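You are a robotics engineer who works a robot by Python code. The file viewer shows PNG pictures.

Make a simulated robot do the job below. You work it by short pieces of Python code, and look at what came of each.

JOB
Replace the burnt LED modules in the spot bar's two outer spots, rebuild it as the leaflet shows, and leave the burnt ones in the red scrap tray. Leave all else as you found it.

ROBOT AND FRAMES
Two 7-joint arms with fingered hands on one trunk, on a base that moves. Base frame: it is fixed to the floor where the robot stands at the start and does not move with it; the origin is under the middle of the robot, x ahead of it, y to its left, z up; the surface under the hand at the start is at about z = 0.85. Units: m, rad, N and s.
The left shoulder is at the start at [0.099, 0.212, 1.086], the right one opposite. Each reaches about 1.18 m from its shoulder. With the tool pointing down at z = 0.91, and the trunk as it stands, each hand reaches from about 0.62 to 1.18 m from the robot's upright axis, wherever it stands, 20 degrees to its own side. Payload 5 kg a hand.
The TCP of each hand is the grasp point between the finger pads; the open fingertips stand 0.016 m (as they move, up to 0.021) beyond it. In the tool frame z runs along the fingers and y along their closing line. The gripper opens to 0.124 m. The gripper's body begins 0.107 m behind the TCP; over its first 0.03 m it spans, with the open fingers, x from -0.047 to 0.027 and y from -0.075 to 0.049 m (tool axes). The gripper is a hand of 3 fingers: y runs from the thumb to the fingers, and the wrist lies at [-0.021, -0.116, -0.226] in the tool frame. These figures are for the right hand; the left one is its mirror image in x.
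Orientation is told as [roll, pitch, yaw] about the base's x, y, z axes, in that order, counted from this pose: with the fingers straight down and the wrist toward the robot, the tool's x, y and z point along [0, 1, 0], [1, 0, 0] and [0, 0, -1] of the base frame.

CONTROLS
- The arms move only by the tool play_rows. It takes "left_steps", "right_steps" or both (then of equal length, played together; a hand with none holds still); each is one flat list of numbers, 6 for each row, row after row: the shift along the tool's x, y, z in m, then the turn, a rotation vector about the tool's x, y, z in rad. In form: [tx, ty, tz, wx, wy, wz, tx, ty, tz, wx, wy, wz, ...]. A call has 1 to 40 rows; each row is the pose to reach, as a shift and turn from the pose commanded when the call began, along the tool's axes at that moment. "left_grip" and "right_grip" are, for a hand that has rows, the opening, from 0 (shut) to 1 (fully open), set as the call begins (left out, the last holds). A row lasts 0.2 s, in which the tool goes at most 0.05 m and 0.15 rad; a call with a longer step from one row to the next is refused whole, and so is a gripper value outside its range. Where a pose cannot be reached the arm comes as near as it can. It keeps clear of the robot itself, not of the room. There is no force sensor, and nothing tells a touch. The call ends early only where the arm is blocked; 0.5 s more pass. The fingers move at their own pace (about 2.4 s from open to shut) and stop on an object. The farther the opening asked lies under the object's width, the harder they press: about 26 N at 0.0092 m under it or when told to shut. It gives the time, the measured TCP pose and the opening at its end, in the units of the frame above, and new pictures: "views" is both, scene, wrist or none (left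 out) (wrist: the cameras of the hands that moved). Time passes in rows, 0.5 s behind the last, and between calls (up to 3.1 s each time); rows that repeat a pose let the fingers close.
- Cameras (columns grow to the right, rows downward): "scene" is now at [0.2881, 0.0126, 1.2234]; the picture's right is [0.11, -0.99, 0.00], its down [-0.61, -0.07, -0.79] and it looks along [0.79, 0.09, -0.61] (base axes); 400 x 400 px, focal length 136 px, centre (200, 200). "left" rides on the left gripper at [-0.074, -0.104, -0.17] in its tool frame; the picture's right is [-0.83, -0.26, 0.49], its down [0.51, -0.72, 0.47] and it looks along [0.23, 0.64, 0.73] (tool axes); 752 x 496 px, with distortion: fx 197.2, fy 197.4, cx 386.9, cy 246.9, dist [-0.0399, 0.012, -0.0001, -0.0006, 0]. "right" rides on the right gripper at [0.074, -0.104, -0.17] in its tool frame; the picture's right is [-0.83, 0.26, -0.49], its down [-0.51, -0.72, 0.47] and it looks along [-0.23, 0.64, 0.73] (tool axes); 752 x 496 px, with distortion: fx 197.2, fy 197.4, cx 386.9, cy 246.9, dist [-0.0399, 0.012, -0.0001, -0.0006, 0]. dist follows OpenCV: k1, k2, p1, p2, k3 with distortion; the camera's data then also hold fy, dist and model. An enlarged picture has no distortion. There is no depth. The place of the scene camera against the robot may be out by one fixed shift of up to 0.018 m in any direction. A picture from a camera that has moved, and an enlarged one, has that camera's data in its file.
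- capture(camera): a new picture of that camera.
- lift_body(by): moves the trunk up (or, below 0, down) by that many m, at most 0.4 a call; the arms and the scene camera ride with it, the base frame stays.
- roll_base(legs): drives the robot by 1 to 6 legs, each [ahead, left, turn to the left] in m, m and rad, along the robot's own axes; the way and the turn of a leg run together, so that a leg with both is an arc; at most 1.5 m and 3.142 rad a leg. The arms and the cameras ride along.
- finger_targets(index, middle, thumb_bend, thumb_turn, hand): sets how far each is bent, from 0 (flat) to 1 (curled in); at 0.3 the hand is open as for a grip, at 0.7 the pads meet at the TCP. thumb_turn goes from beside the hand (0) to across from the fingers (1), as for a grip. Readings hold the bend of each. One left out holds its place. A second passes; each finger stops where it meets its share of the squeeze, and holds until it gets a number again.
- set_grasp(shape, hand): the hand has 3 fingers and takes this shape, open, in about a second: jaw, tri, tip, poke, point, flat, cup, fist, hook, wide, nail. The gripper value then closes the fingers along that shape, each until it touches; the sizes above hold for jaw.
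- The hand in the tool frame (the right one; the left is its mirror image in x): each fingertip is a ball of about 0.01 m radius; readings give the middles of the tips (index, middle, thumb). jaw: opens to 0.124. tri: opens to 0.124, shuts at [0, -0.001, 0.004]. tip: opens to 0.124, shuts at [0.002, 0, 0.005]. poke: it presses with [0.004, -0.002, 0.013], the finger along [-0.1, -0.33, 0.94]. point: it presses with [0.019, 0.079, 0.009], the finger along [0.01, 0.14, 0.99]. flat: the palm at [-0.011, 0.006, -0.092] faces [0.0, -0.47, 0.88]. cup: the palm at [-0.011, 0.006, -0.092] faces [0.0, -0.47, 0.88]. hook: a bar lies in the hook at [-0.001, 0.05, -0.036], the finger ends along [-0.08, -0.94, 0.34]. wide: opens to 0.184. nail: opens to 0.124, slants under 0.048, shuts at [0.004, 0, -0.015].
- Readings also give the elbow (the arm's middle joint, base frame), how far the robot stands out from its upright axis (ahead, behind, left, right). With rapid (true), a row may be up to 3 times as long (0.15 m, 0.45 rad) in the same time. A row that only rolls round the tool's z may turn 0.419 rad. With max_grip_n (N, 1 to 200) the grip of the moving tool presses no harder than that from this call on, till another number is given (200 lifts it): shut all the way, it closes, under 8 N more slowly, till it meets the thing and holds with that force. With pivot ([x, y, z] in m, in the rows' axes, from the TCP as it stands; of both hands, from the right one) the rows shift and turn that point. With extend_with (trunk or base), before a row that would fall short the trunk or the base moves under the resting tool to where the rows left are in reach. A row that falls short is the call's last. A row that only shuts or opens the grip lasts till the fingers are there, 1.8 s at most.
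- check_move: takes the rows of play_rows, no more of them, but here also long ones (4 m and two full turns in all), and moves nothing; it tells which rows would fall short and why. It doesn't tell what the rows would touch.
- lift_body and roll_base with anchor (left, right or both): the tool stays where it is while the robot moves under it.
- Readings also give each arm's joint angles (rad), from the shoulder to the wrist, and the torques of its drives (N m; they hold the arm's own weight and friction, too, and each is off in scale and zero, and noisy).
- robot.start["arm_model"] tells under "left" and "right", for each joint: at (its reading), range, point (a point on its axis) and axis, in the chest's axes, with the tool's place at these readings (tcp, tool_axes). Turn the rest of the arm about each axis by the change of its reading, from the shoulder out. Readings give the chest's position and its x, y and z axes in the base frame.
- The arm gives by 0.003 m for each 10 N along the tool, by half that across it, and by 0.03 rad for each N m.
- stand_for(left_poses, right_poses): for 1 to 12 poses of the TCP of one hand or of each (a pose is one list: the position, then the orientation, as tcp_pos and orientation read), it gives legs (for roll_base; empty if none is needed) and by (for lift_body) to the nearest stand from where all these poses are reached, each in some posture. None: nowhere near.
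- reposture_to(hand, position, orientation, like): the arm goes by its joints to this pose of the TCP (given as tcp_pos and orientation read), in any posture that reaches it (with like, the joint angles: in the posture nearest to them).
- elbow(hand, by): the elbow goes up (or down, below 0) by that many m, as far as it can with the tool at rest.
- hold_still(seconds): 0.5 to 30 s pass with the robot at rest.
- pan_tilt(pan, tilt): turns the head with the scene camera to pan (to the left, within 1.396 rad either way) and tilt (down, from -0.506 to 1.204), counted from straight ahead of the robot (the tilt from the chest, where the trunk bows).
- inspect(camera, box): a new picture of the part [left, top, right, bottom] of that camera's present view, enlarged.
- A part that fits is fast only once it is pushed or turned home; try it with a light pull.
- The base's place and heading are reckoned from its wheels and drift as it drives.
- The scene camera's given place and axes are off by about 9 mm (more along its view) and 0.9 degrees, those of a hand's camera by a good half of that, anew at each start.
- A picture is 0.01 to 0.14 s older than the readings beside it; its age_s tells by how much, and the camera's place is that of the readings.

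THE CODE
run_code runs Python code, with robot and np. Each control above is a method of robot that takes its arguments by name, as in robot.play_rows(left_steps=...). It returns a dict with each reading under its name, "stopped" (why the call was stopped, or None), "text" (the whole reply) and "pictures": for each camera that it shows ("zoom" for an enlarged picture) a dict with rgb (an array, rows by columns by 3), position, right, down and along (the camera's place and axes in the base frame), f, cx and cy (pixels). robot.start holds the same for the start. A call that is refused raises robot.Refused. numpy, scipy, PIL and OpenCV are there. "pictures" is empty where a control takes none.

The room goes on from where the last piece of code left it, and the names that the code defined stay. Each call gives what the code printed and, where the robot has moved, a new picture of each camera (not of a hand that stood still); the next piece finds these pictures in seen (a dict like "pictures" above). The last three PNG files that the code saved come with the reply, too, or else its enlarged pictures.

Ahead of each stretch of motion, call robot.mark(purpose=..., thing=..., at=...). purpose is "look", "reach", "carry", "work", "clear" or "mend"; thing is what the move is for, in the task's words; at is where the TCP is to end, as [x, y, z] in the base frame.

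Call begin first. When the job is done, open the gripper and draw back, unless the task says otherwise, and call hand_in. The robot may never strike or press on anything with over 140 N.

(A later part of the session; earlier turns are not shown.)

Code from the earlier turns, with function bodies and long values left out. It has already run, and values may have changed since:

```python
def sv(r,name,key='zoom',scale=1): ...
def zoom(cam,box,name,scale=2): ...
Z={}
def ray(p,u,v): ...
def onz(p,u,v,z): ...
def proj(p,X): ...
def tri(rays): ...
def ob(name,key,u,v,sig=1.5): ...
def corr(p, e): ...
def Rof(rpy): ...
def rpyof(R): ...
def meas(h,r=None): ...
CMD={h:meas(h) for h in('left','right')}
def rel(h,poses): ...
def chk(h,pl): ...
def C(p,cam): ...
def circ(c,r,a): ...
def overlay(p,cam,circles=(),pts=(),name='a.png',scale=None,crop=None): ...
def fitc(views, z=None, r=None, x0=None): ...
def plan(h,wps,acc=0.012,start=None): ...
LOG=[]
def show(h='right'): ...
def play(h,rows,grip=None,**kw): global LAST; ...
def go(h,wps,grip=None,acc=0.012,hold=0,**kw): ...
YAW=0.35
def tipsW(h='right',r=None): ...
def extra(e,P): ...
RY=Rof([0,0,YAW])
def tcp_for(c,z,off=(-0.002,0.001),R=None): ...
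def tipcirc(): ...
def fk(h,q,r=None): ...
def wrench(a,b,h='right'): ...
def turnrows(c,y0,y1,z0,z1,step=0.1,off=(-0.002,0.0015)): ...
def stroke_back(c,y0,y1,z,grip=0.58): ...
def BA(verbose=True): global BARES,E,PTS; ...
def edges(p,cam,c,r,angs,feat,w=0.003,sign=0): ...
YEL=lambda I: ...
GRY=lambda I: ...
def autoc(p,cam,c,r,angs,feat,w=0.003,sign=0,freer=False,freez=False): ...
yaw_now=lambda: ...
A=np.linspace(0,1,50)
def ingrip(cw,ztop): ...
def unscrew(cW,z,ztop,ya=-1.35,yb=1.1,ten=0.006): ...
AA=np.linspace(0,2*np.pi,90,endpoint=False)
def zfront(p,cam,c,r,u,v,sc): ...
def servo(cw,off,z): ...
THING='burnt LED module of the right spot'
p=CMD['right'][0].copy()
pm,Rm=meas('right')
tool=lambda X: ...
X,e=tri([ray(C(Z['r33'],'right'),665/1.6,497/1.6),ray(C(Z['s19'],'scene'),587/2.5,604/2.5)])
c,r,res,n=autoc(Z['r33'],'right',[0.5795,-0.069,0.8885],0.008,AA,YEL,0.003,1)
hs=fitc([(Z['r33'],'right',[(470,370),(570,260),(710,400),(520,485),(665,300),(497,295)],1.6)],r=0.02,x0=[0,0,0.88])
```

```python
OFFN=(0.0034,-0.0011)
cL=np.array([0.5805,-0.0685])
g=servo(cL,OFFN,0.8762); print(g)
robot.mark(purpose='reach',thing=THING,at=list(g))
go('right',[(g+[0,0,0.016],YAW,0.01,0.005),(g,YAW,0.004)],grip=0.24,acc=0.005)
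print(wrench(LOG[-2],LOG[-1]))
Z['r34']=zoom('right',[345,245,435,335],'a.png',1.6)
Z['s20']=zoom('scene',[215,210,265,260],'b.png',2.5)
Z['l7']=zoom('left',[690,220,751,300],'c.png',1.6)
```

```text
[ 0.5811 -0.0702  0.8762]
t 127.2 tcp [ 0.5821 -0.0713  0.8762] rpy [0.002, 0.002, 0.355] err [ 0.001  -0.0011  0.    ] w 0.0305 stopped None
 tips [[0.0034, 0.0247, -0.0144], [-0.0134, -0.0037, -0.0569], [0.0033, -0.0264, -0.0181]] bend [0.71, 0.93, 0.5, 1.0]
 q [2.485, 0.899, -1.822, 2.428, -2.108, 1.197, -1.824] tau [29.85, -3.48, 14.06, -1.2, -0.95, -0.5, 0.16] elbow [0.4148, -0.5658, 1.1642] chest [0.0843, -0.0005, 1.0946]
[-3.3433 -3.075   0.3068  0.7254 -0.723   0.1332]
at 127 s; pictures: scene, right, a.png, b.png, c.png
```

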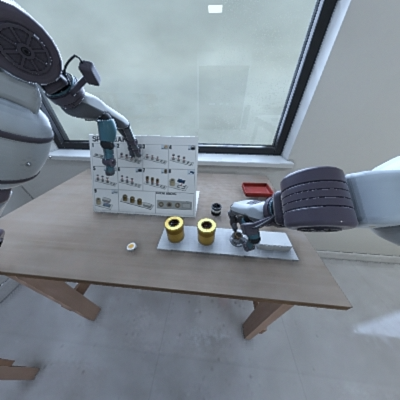

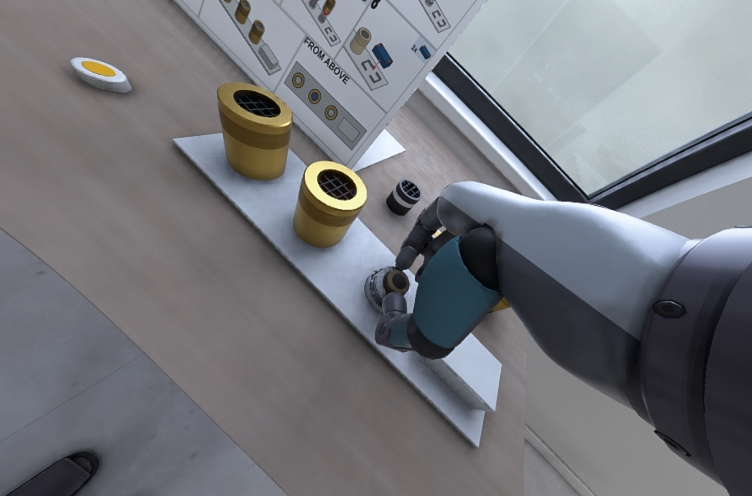

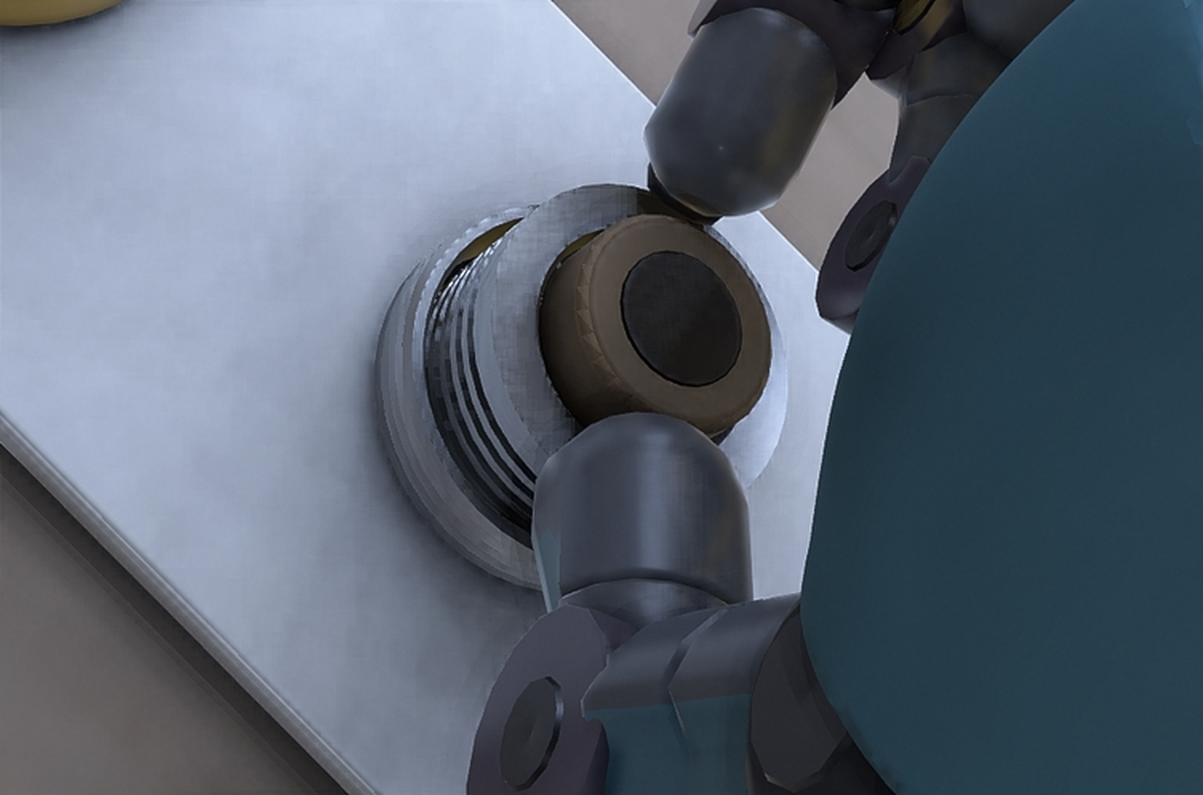

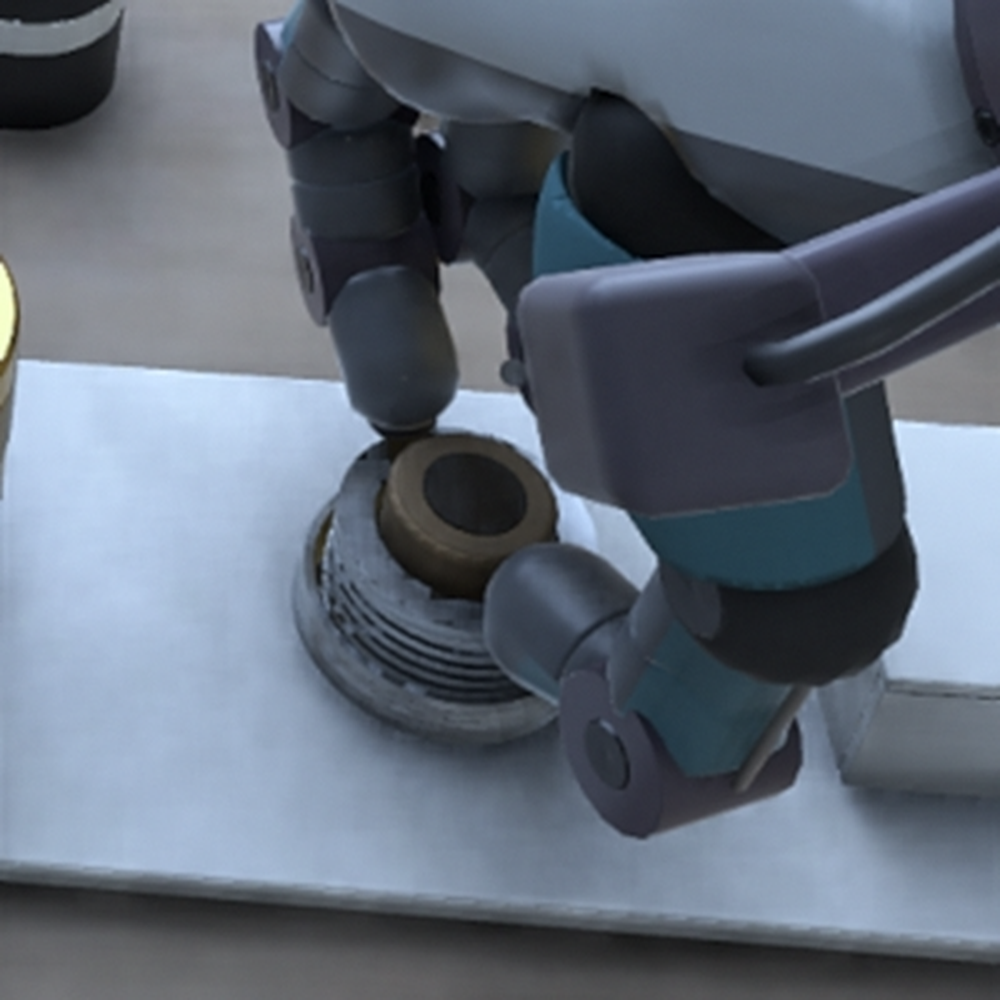

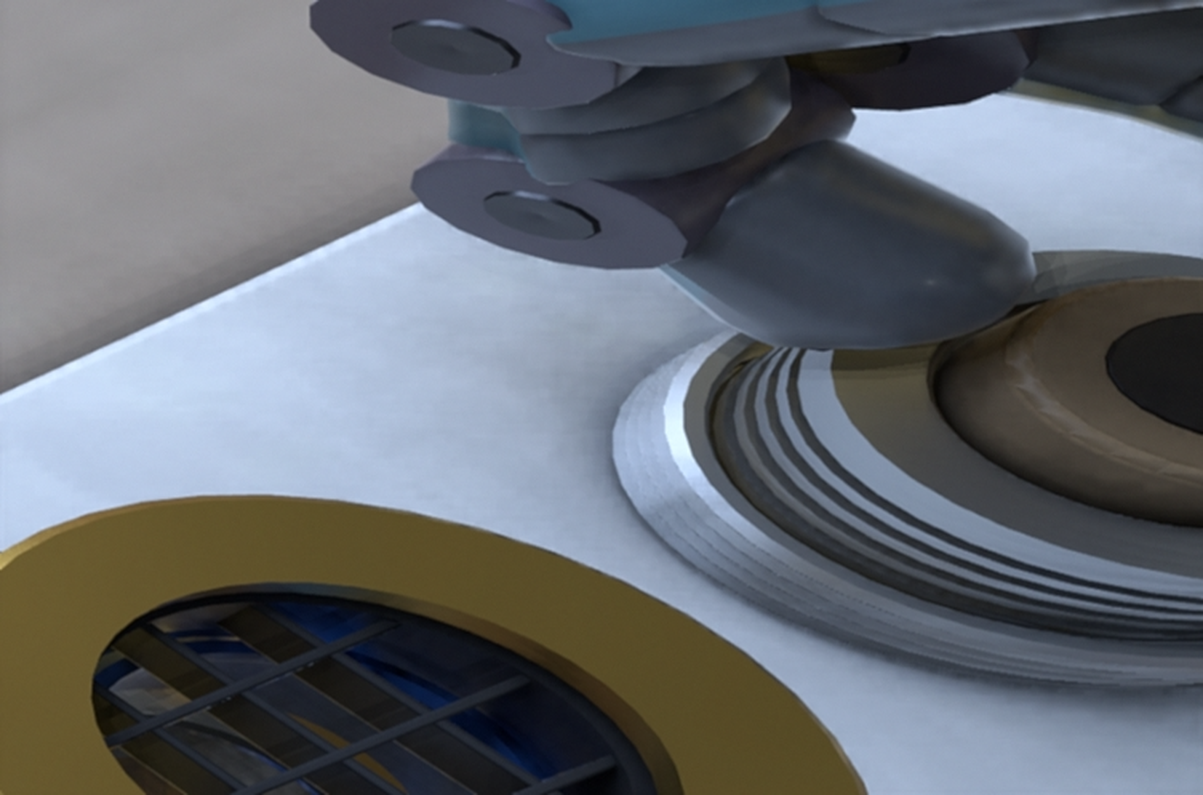

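```python
p=CMD['right'][0].copy()
play('right',[(p,RY),(p-[0,0,0.0005],RY)]+[(p-[0,0,0.001],RY)]*4,grip=0.0,max_grip_n=5)
print(wrench(LOG[-2],LOG[-1]))
Z['r35']=zoom('right',[345,245,435,335],'a.png',1.6)
Z['s20']=zoom('scene',[215,210,265,260],'b.png',2.5)
Z['l7']=zoom('left',[690,220,751,300],'c.png',1.6)
```

```text
t 129.2 tcp [ 0.5822 -0.0711  0.876 ] rpy [0.002, 0.002, 0.355] err [ 0.0011 -0.0009  0.0008] w 0.0208 stopped None
 tips [[0.0056, 0.0196, -0.0151], [-0.0132, -0.0034, -0.0695], [0.0029, -0.0211, -0.017]] bend [0.73, 0.99, 0.5, 1.0]
 q [2.484, 0.899, -1.822, 2.426, -2.108, 1.197, -1.824] tau [28.89, -2.67, 12.9, -0.98, -0.7, -0.26, 0.13] elbow [0.4121, -0.5631, 1.1654] chest [0.0841, -0.0004, 1.0947]
[-0.6725 -2.4376 -1.9187  0.4123 -0.085   0.1328]
at 129 s; pictures: scene, right, a.png, b.png, c.png
```

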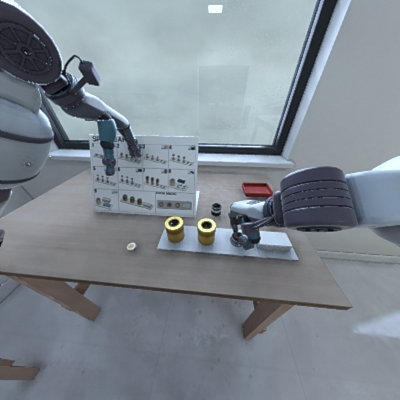

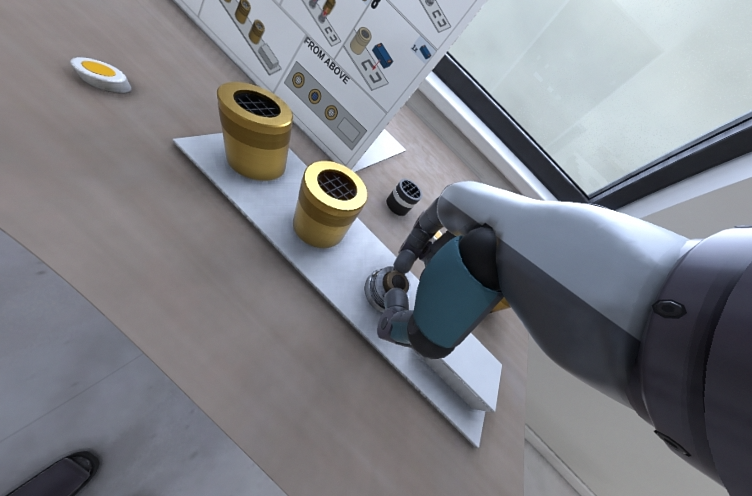

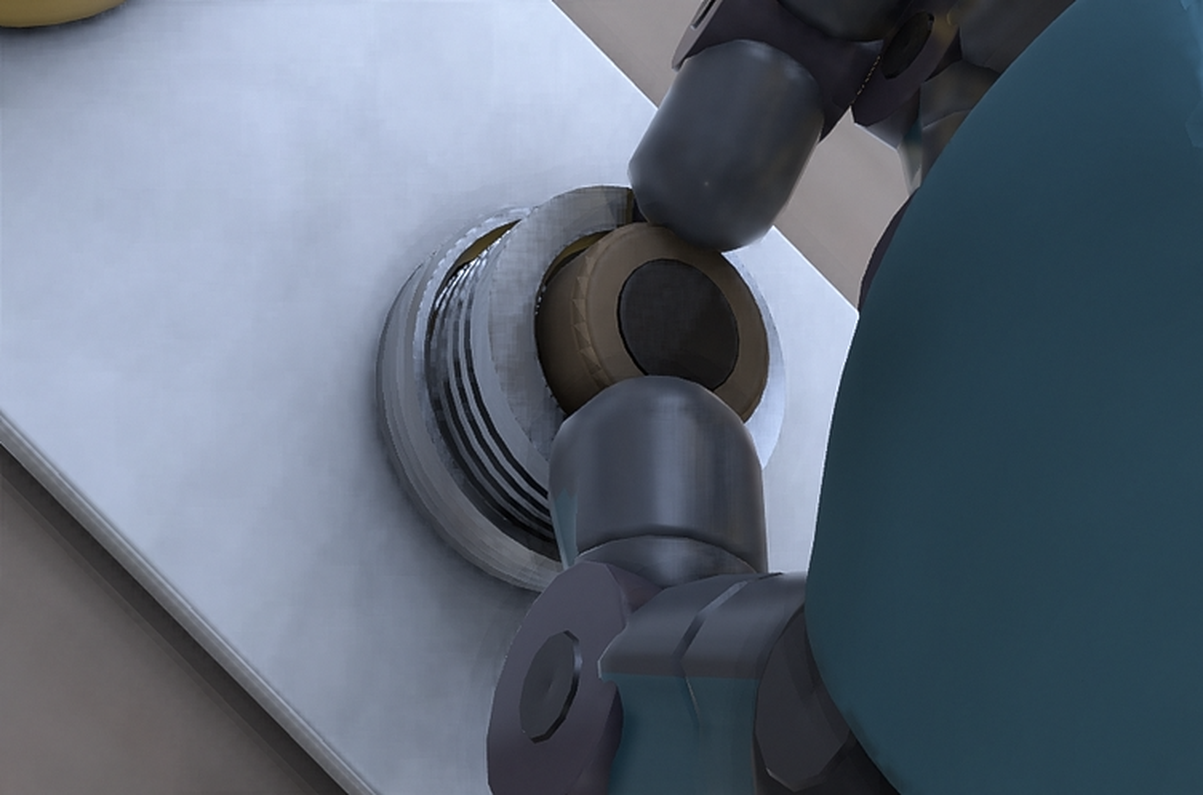

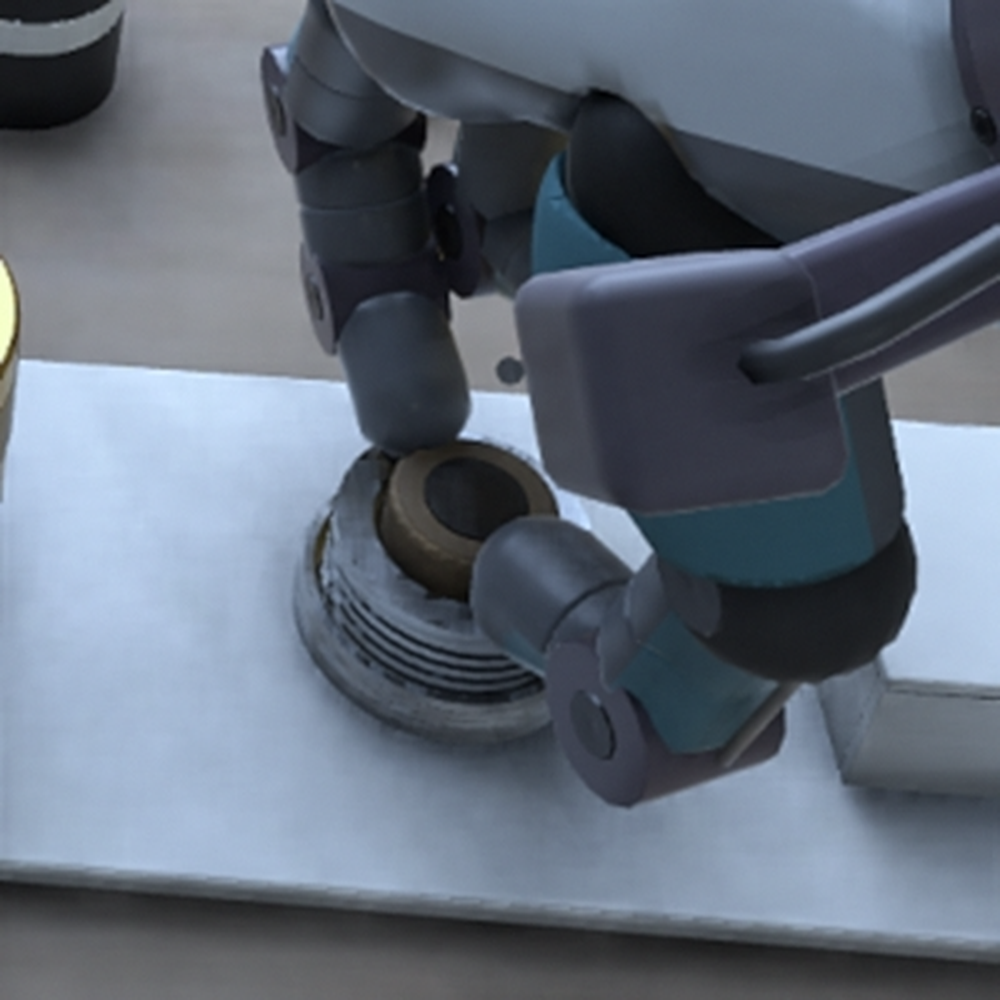

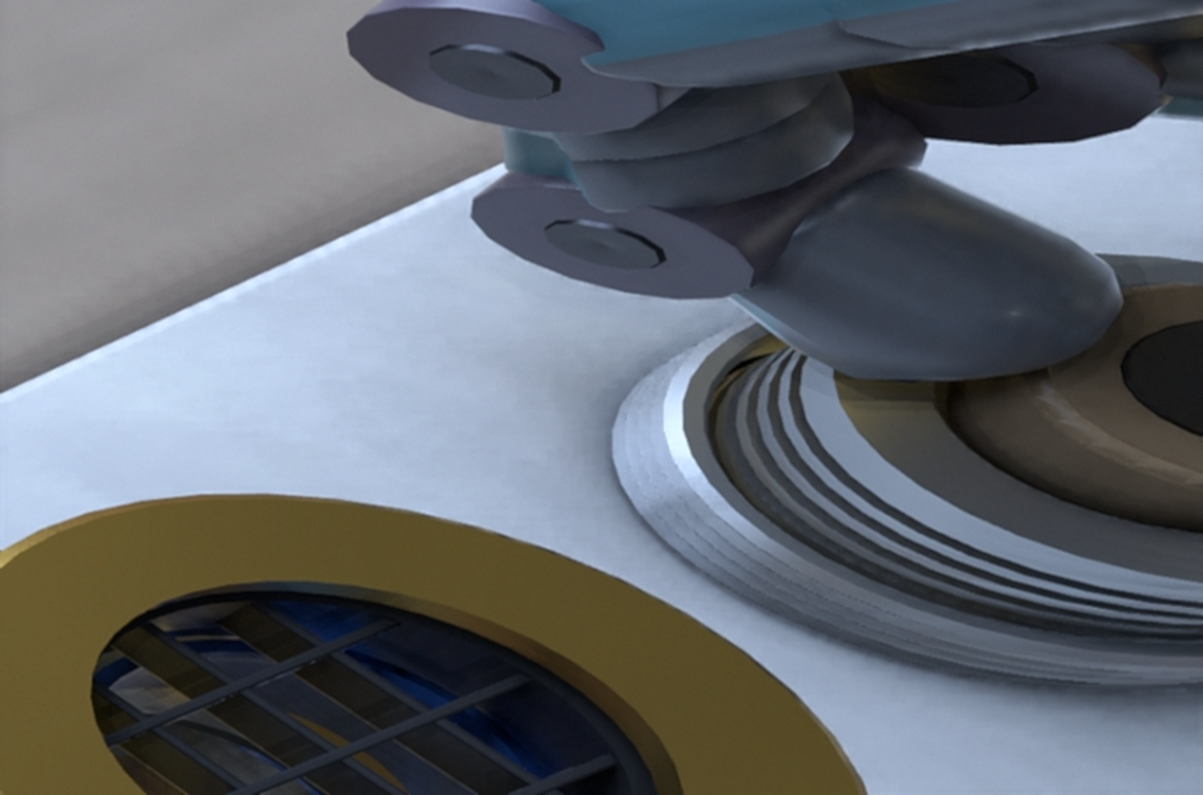

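```python
robot.mark(purpose='carry',thing=THING,at=[0.90,-0.22,0.856])
p=CMD['right'][0].copy(); GL_R=(p.copy(),meas('right'))
play('right',[(p+[0,0,dz],RY) for dz in (0.004,0.011,0.018)])
Z['r36']=zoom('right',[345,245,435,335],'a.png',1.6)
Z['s20']=zoom('scene',[215,210,265,260],'b.png',2.5)
```

```text
t 130.3 tcp [ 0.5818 -0.0707  0.8932] rpy [0.002, 0.002, 0.353] err [ 0.0007 -0.0005  0.    ] w 0.0202 stopped None
 tips [[0.0056, 0.0196, -0.0151], [-0.0132, -0.0034, -0.0695], [0.0029, -0.0211, -0.017]] bend [0.73, 0.99, 0.5, 1.0]
 q [2.506, 0.899, -1.813, 2.424, -2.073, 1.201, -1.836] tau [30.3, -3.0, 14.49, -1.4, -0.96, -0.38, 0.22] elbow [0.408, -0.565, 1.1755] chest [0.0833, -0.0003, 1.0986]
at 130 s; pictures: scene, right, a.png, b.png
```

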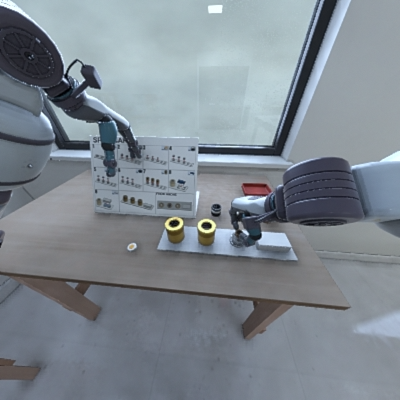

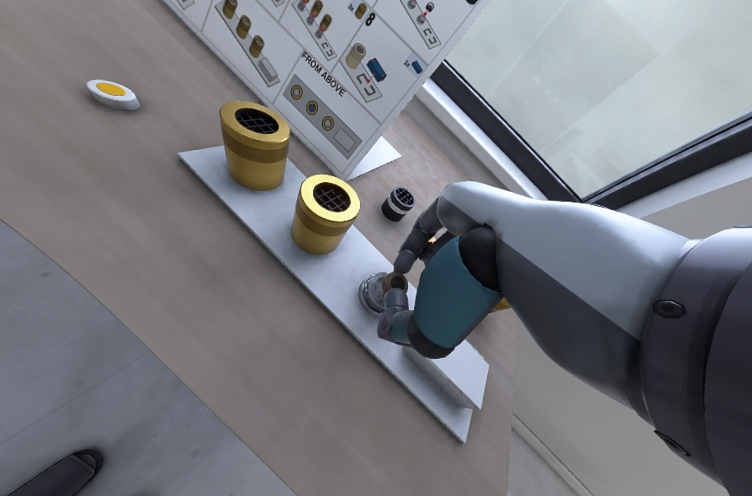

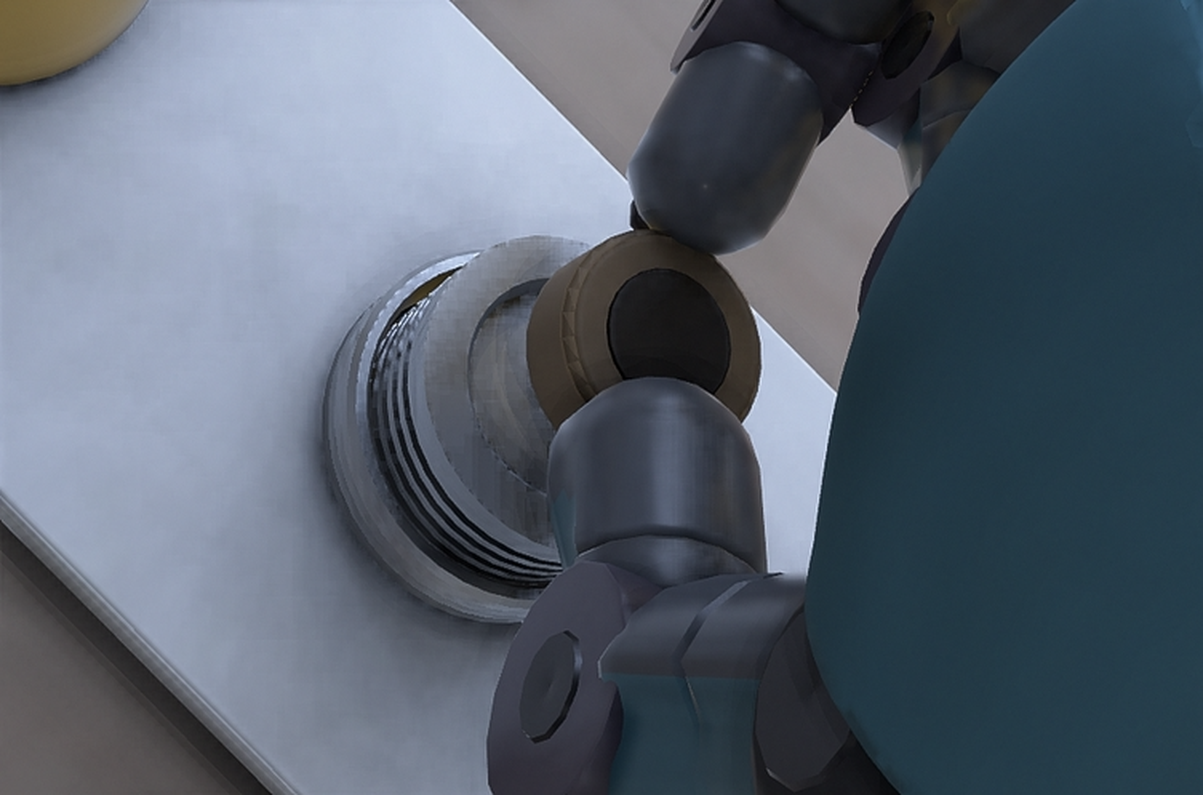

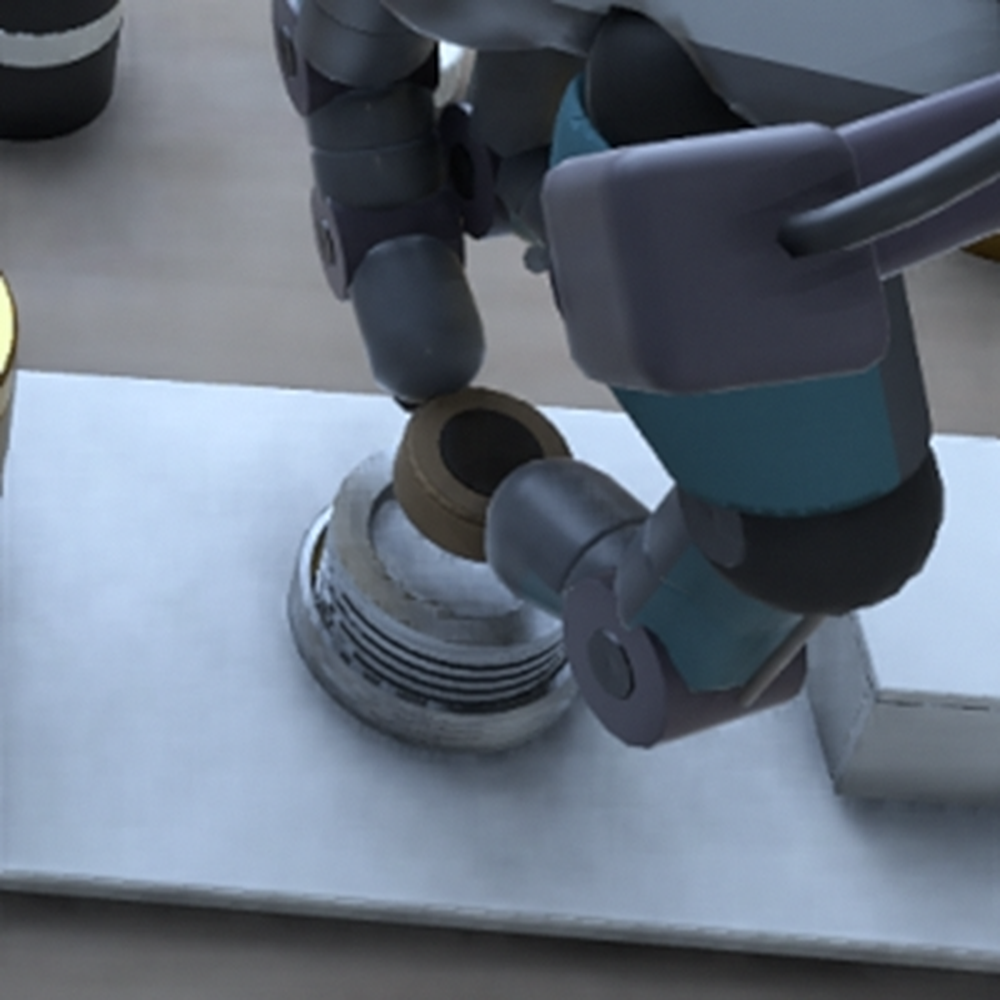

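```python
for uv in [(487,211),(838,428),(765,606),(366,372)]: print('tray',onz(C(Z['r3'],'right'),uv[0]/1.6,uv[1]/1.6,0.872))
print(tri([ray(C(Z['r3'],'right'),370/1.6,380/1.6),ray(C(Z['s2'],'scene'),392/2.5,196/2.5),ray(C(Z['l2'],'left'),510/1.6,369/1.6)]))
go('right',[([0.66,-0.08,0.905],YAW,0.035,0.03),([0.79,-0.09,0.905],YAW,0.04,0.04),([0.902,-0.218,0.9],YAW,0.04,0.02),([0.902,-0.218,0.868],YAW,0.012)],acc=0.008)
Z['r37']=zoom('right',[290,210,480,380],'a.png',1.6)
Z['s21']=zoom('scene',[225,160,292,227],'b.png',2.5)
Z['l8']=zoom('left',[540,50,700,170],'c.png',1.6)
```

```text
tray [ 0.939 -0.129  0.872]
tray [ 0.9479 -0.2565  0.872 ]
tray [ 0.8567 -0.2621  0.872 ]
tray [ 0.8497 -0.1351  0.872 ]
(array([ 0.8497, -0.1366,  0.871 ]), [0.0006179348015217013, 0.0006031005688222957, 0.0005038662651964769])
t 133.9 tcp [ 0.9018 -0.2187  0.8663] rpy [0.002, 0.002, 0.355] err [-0.0002 -0.0007 -0.0017] w 0.0197 stopped None
 tips [[0.0056, 0.0196, -0.0151], [-0.0132, -0.0034, -0.0695], [0.0031, -0.0221, -0.0167]] bend [0.73, 0.99, 0.5, 1.0]
 q [2.372, 0.824, -1.812, 1.557, -1.733, 0.866, -2.662] tau [43.95, -1.98, 18.45, -1.22, -0.32, -1.28, 0.25] elbow [0.4446, -0.5415, 1.1384] chest [0.0831, -0.0003, 1.0988]
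at 134 s; pictures: scene, right, a.png, b.png, c.png
```

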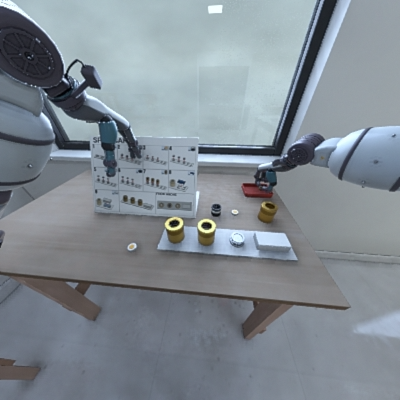

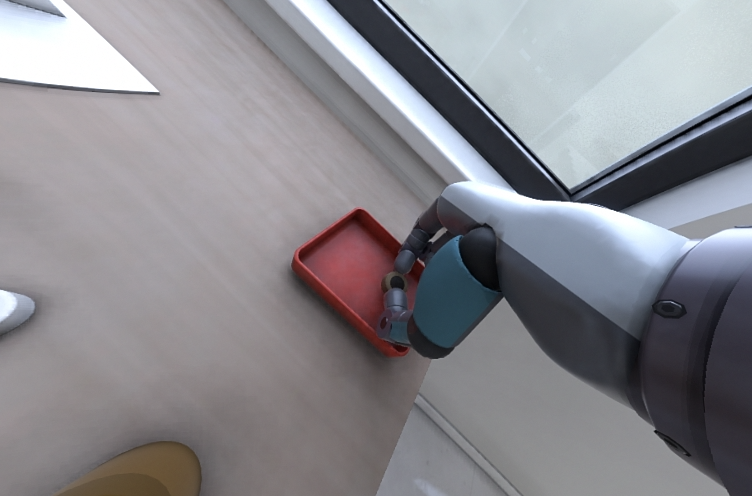

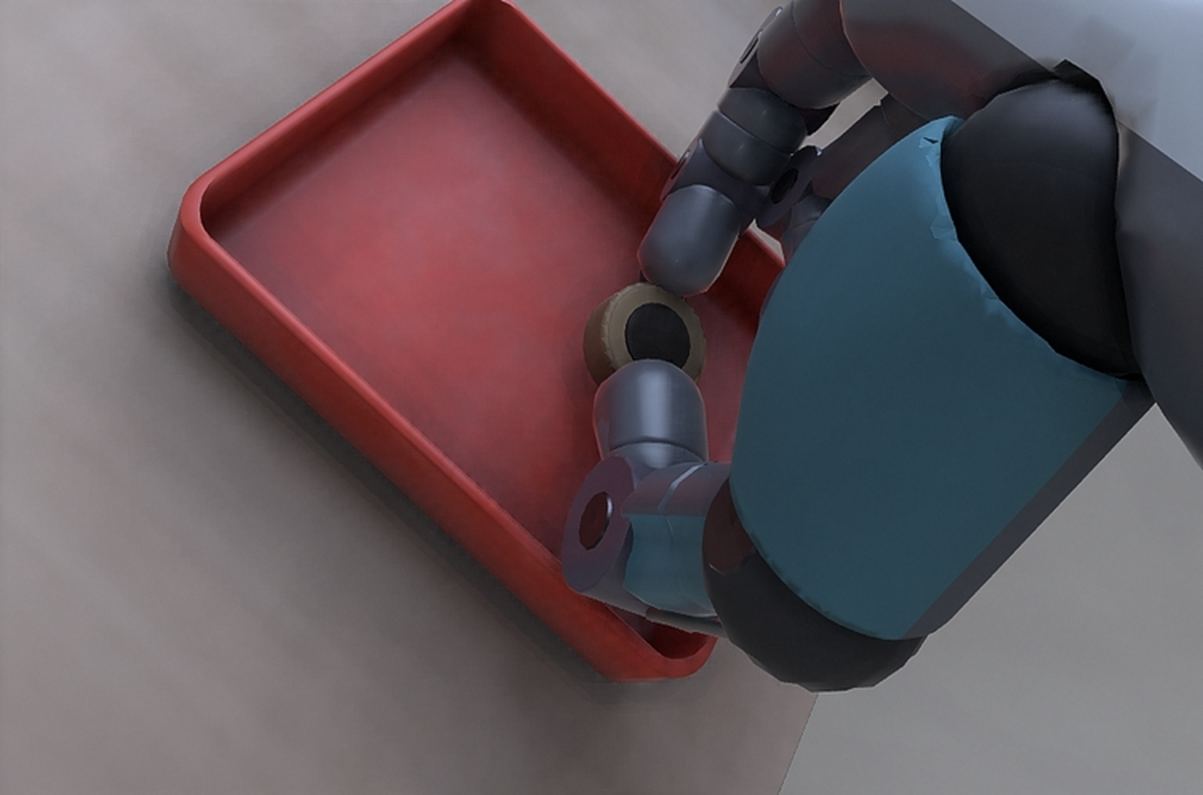

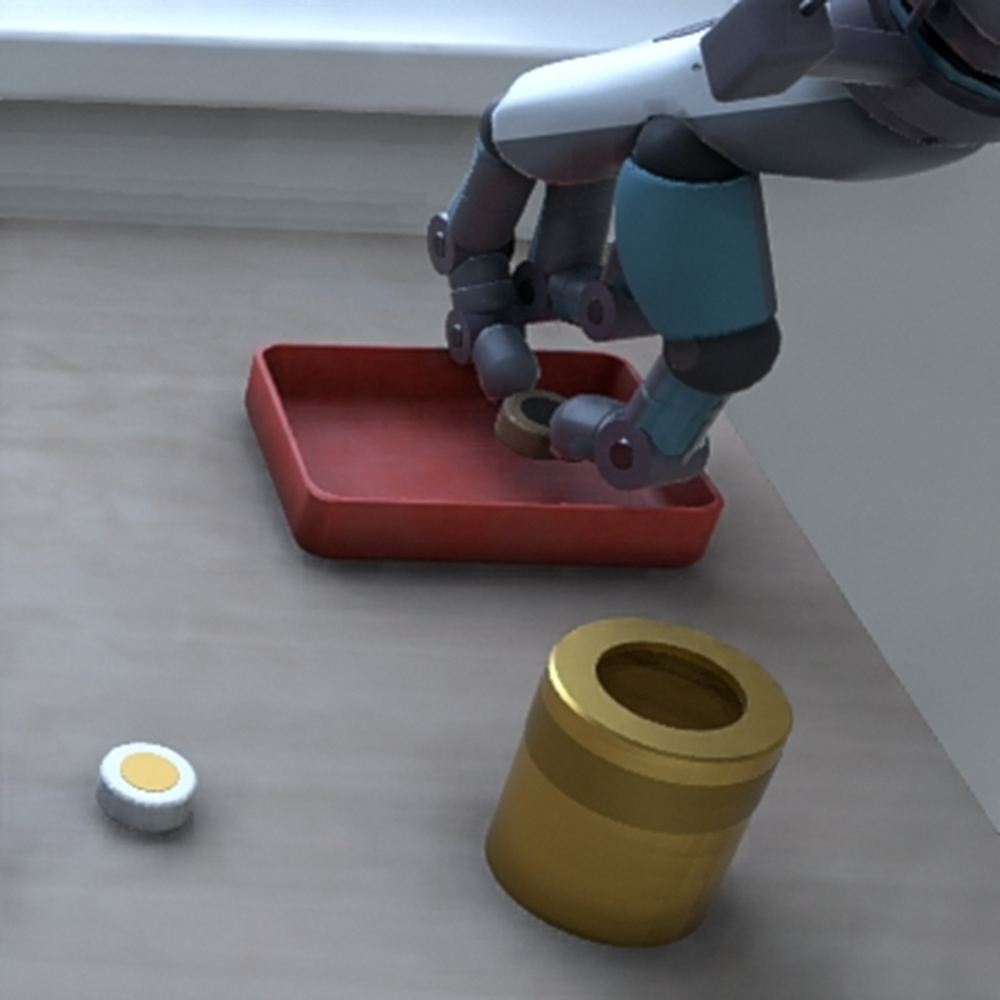

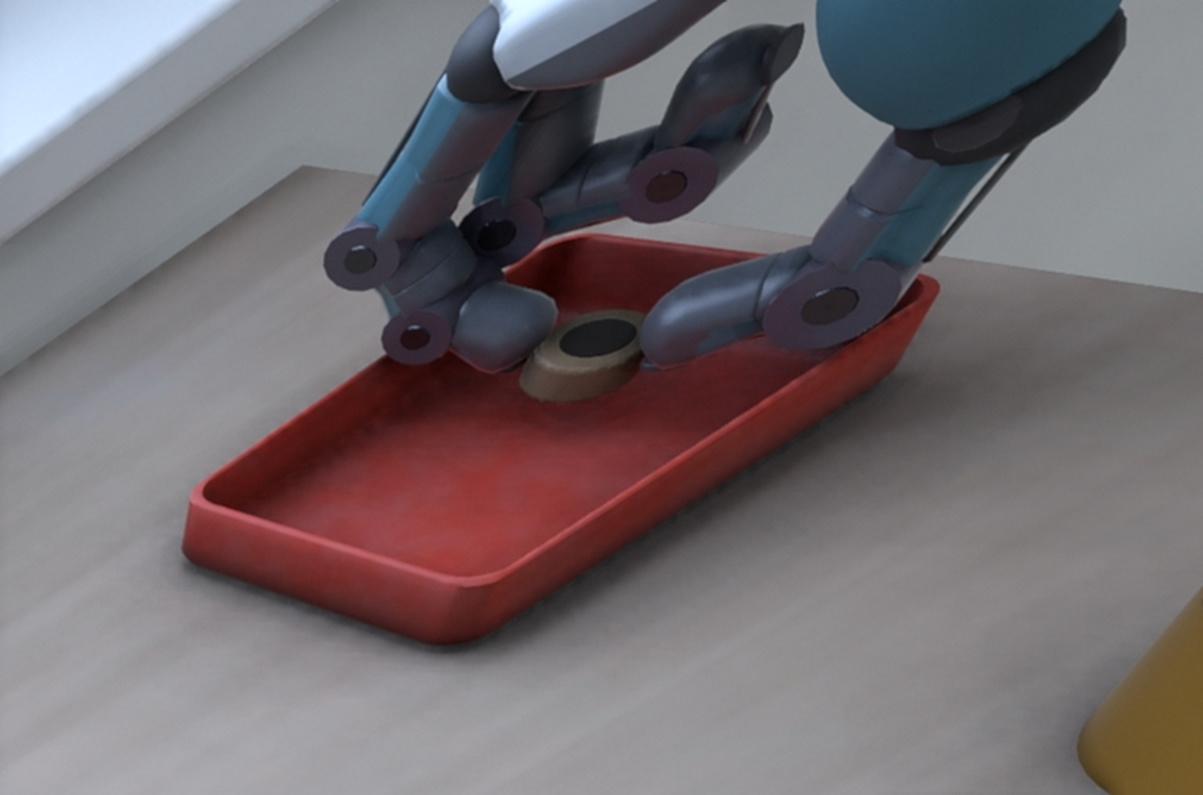

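```python
p=CMD['right'][0].copy()
robot.mark(purpose='clear',thing=THING,at=list(p+[0,0,0.04]))
play('right',[(p-[0,0,0.001],RY)]*3,grip=0.29)
THING='new LED module for the right spot'
cB=np.array([0.7228,-0.0733])
g=tcp_for(cB-[0.0006,-0.0007],0.868,OFFN)
robot.mark(purpose='reach',thing=THING,at=list(tcp_for(cB,0.8475,OFFN)))
go('right',[(np.r_[p[:2],0.905],YAW,0.02,0.018),([0.81,-0.09,0.905],YAW,0.04,0.035),(np.r_[g[:2],0.895],YAW,0.035,0.015),(g,YAW,0.015)])
Z['r38']=zoom('right',[345,245,435,335],'a.png',1.6)
Z['s22']=zoom('scene',[215,170,282,237],'b.png',2.5)
c,r,res,n=autoc(Z['r38'],'right',np.r_[cB,0.8605],0.008,AA,YEL,0.003,-1);print(c,res,n)
```

```text
t 135.5 tcp [ 0.9027 -0.2186  0.8663] rpy [0.002, 0.002, 0.355] err [ 0.0007 -0.0006 -0.0007] w 0.0351 stopped None
 tips [[0.0042, 0.0285, -0.0142], [-0.0126, -0.0042, -0.0571], [0.003, -0.0275, -0.017]] bend [0.7, 0.93, 0.5, 1.0]
 q [2.37, 0.824, -1.812, 1.557, -1.735, 0.864, -2.662] tau [43.26, -2.56, 18.19, -1.47, -0.19, -1.12, 0.18] elbow [0.4446, -0.5415, 1.1384] chest [0.0831, -0.0003, 1.0988]
t 138.5 tcp [ 0.7252 -0.0761  0.8681] rpy [0.002, 0.002, 0.355] err [ 0.0008 -0.0007  0.0001] w 0.0351 stopped None
 tips [[0.0042, 0.0285, -0.0142], [-0.0126, -0.0042, -0.0571], [0.003, -0.0275, -0.017]] bend [0.7, 0.93, 0.5, 1.0]
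 q [2.443, 0.813, -1.836, 2.077, -2.033, 1.044, -2.063] tau [36.66, -2.35, 17.05, -1.56, -0.89, -0.61, 0.22] elbow [0.4456, -0.5341, 1.1599] chest [0.0837, -0.0001, 1.0953]
[ 0.7235 -0.0748  0.8605] 0.00011751164815223918 90
at 139 s; pictures: scene, right, a.png, b.png
```

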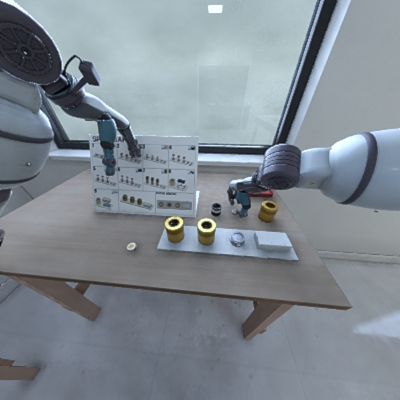

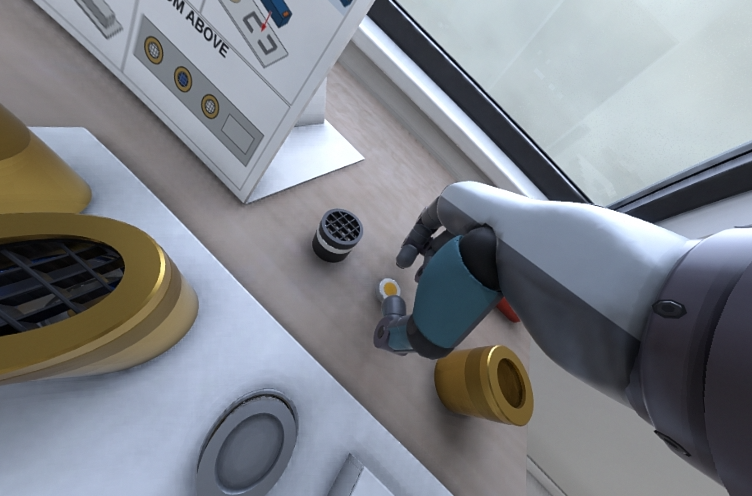

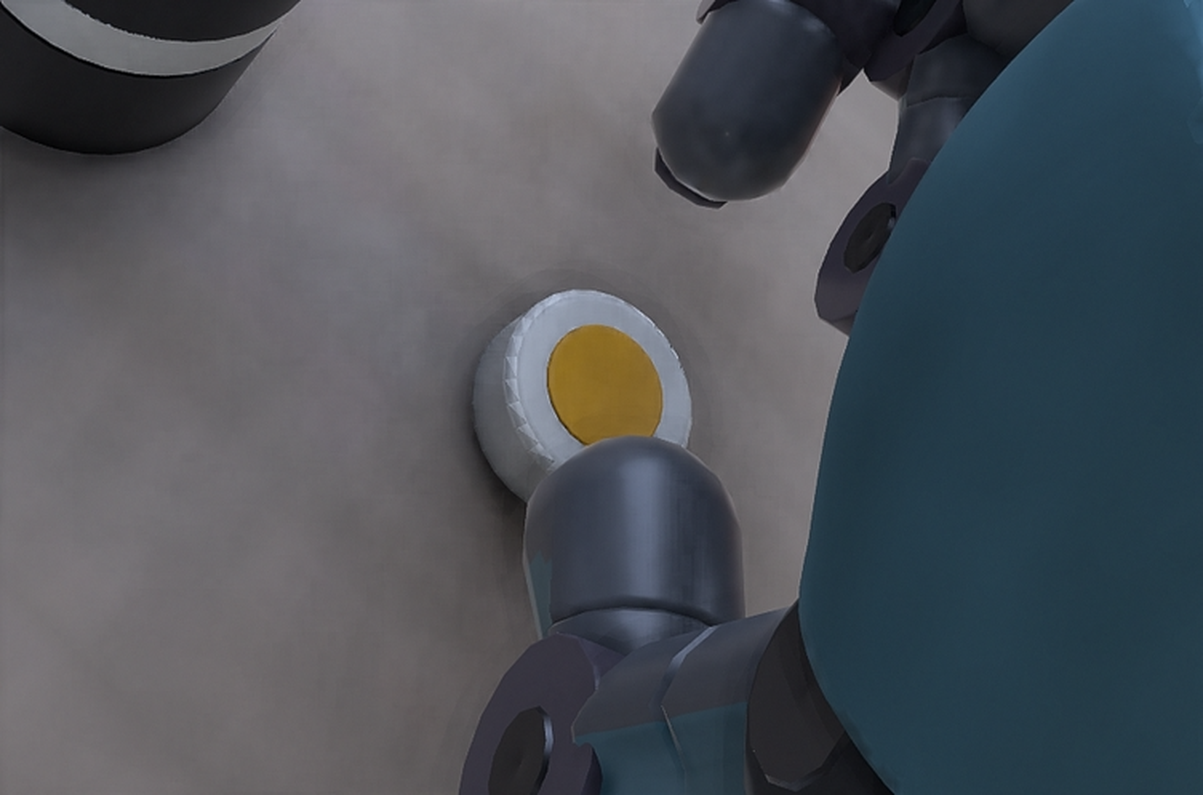

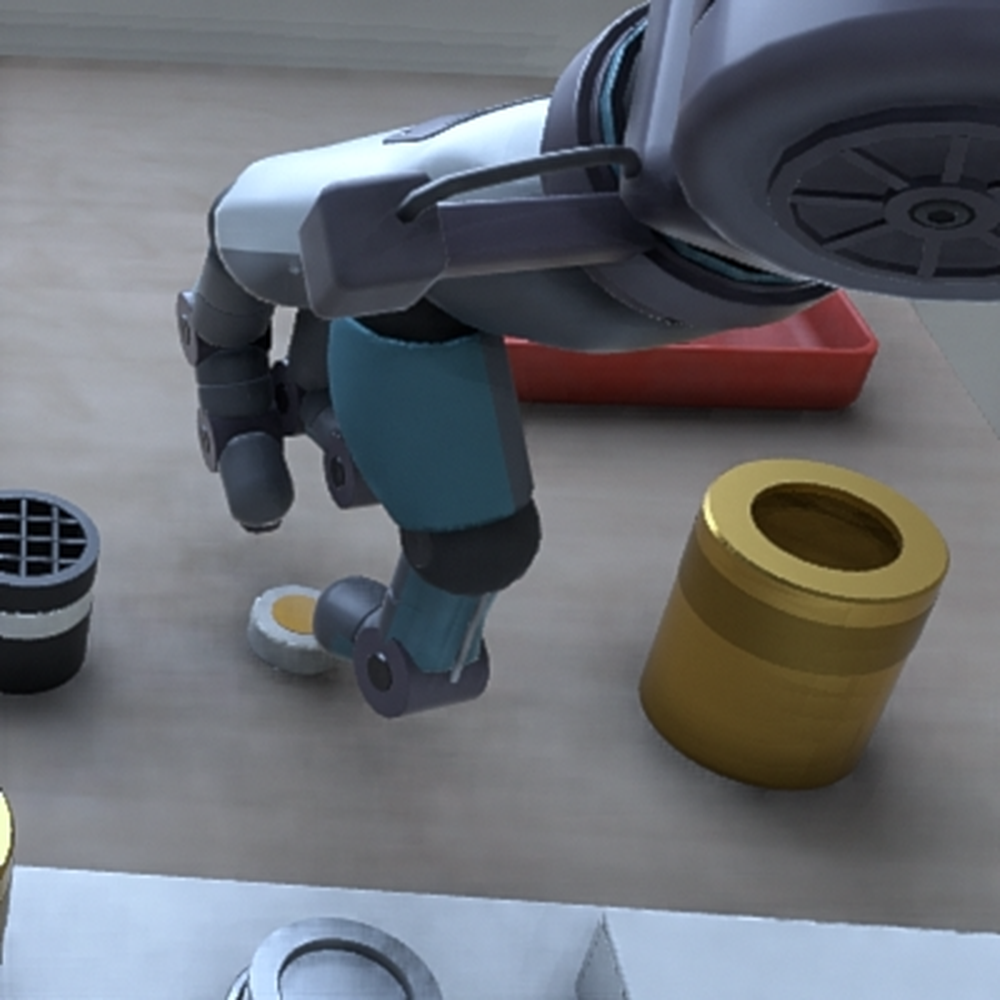

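```python
Z['r39']=zoom('right',[175,375,325,495],'c.png',1.6)
OFFN=(0.0038,-0.001)
g=servo(c[:2],OFFN,0.8473); print(g)
go('right',[(g+[0,0,0.012],YAW,0.006,0.003),(g,YAW,0.004)],acc=0.005)
play('right',[CMD['right']]*4,grip=0.0,max_grip_n=5)
Z['r40']=zoom('right',[345,245,435,335],'a.png',1.6)
def ledtool(p,z0=-0.013):
    pm,Rm=meas('right'); c0=pm+Rm@np.array([0.0038,-0.001,z0])
    c,r,res,n=autoc(p,'right',c0,0.0080,yaw_now()-1.9+A*3.9,YEL,0.003,-1); print('disc',c,'tool',Rm.T@(c-pm),res); return c
ledtool(Z['r40'],meas('right')[0][2]-0.8605)
```

```text
[ 0.7249 -0.0774  0.8473]
t 140.1 tcp [ 0.7268 -0.0781  0.8478] rpy [0.002, 0.002, 0.355] err [ 0.0019 -0.0007  0.0005] w 0.0351 stopped None
 tips [[0.0042, 0.0285, -0.0142], [-0.0126, -0.0042, -0.0571], [0.003, -0.0275, -0.017]] bend [0.7, 0.93, 0.5, 1.0]
 q [2.421, 0.813, -1.861, 2.073, -2.075, 1.019, -2.046] tau [36.34, -1.86, 16.79, -1.35, -0.87, -0.78, 0.17] elbow [0.4466, -0.5336, 1.149] chest [0.083, 0.0001, 1.0965]
t 141.9 tcp [ 0.7267 -0.0781  0.848 ] rpy [0.002, 0.002, 0.355] err [ 0.0018 -0.0007  0.0007] w 0.0198 stopped None
 tips [[0.0047, 0.0173, -0.0145], [-0.013, -0.0041, -0.0678], [0.0035, -0.0228, -0.0167]] bend [0.73, 0.99, 0.5, 1.0]
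 q [2.421, 0.815, -1.861, 2.073, -2.075, 1.019, -2.046] tau [36.98, -2.41, 16.63, -0.93, -0.68, -0.64, 0.15] elbow [0.4466, -0.5336, 1.149] chest [0.0829, 0.0001, 1.0965]
disc [ 0.7232 -0.0753  0.8605] tool [ 0.0039 -0.0023 -0.0125] 6.437296793249635e-05
at 142 s; pictures: scene, right, c.png, a.png
```

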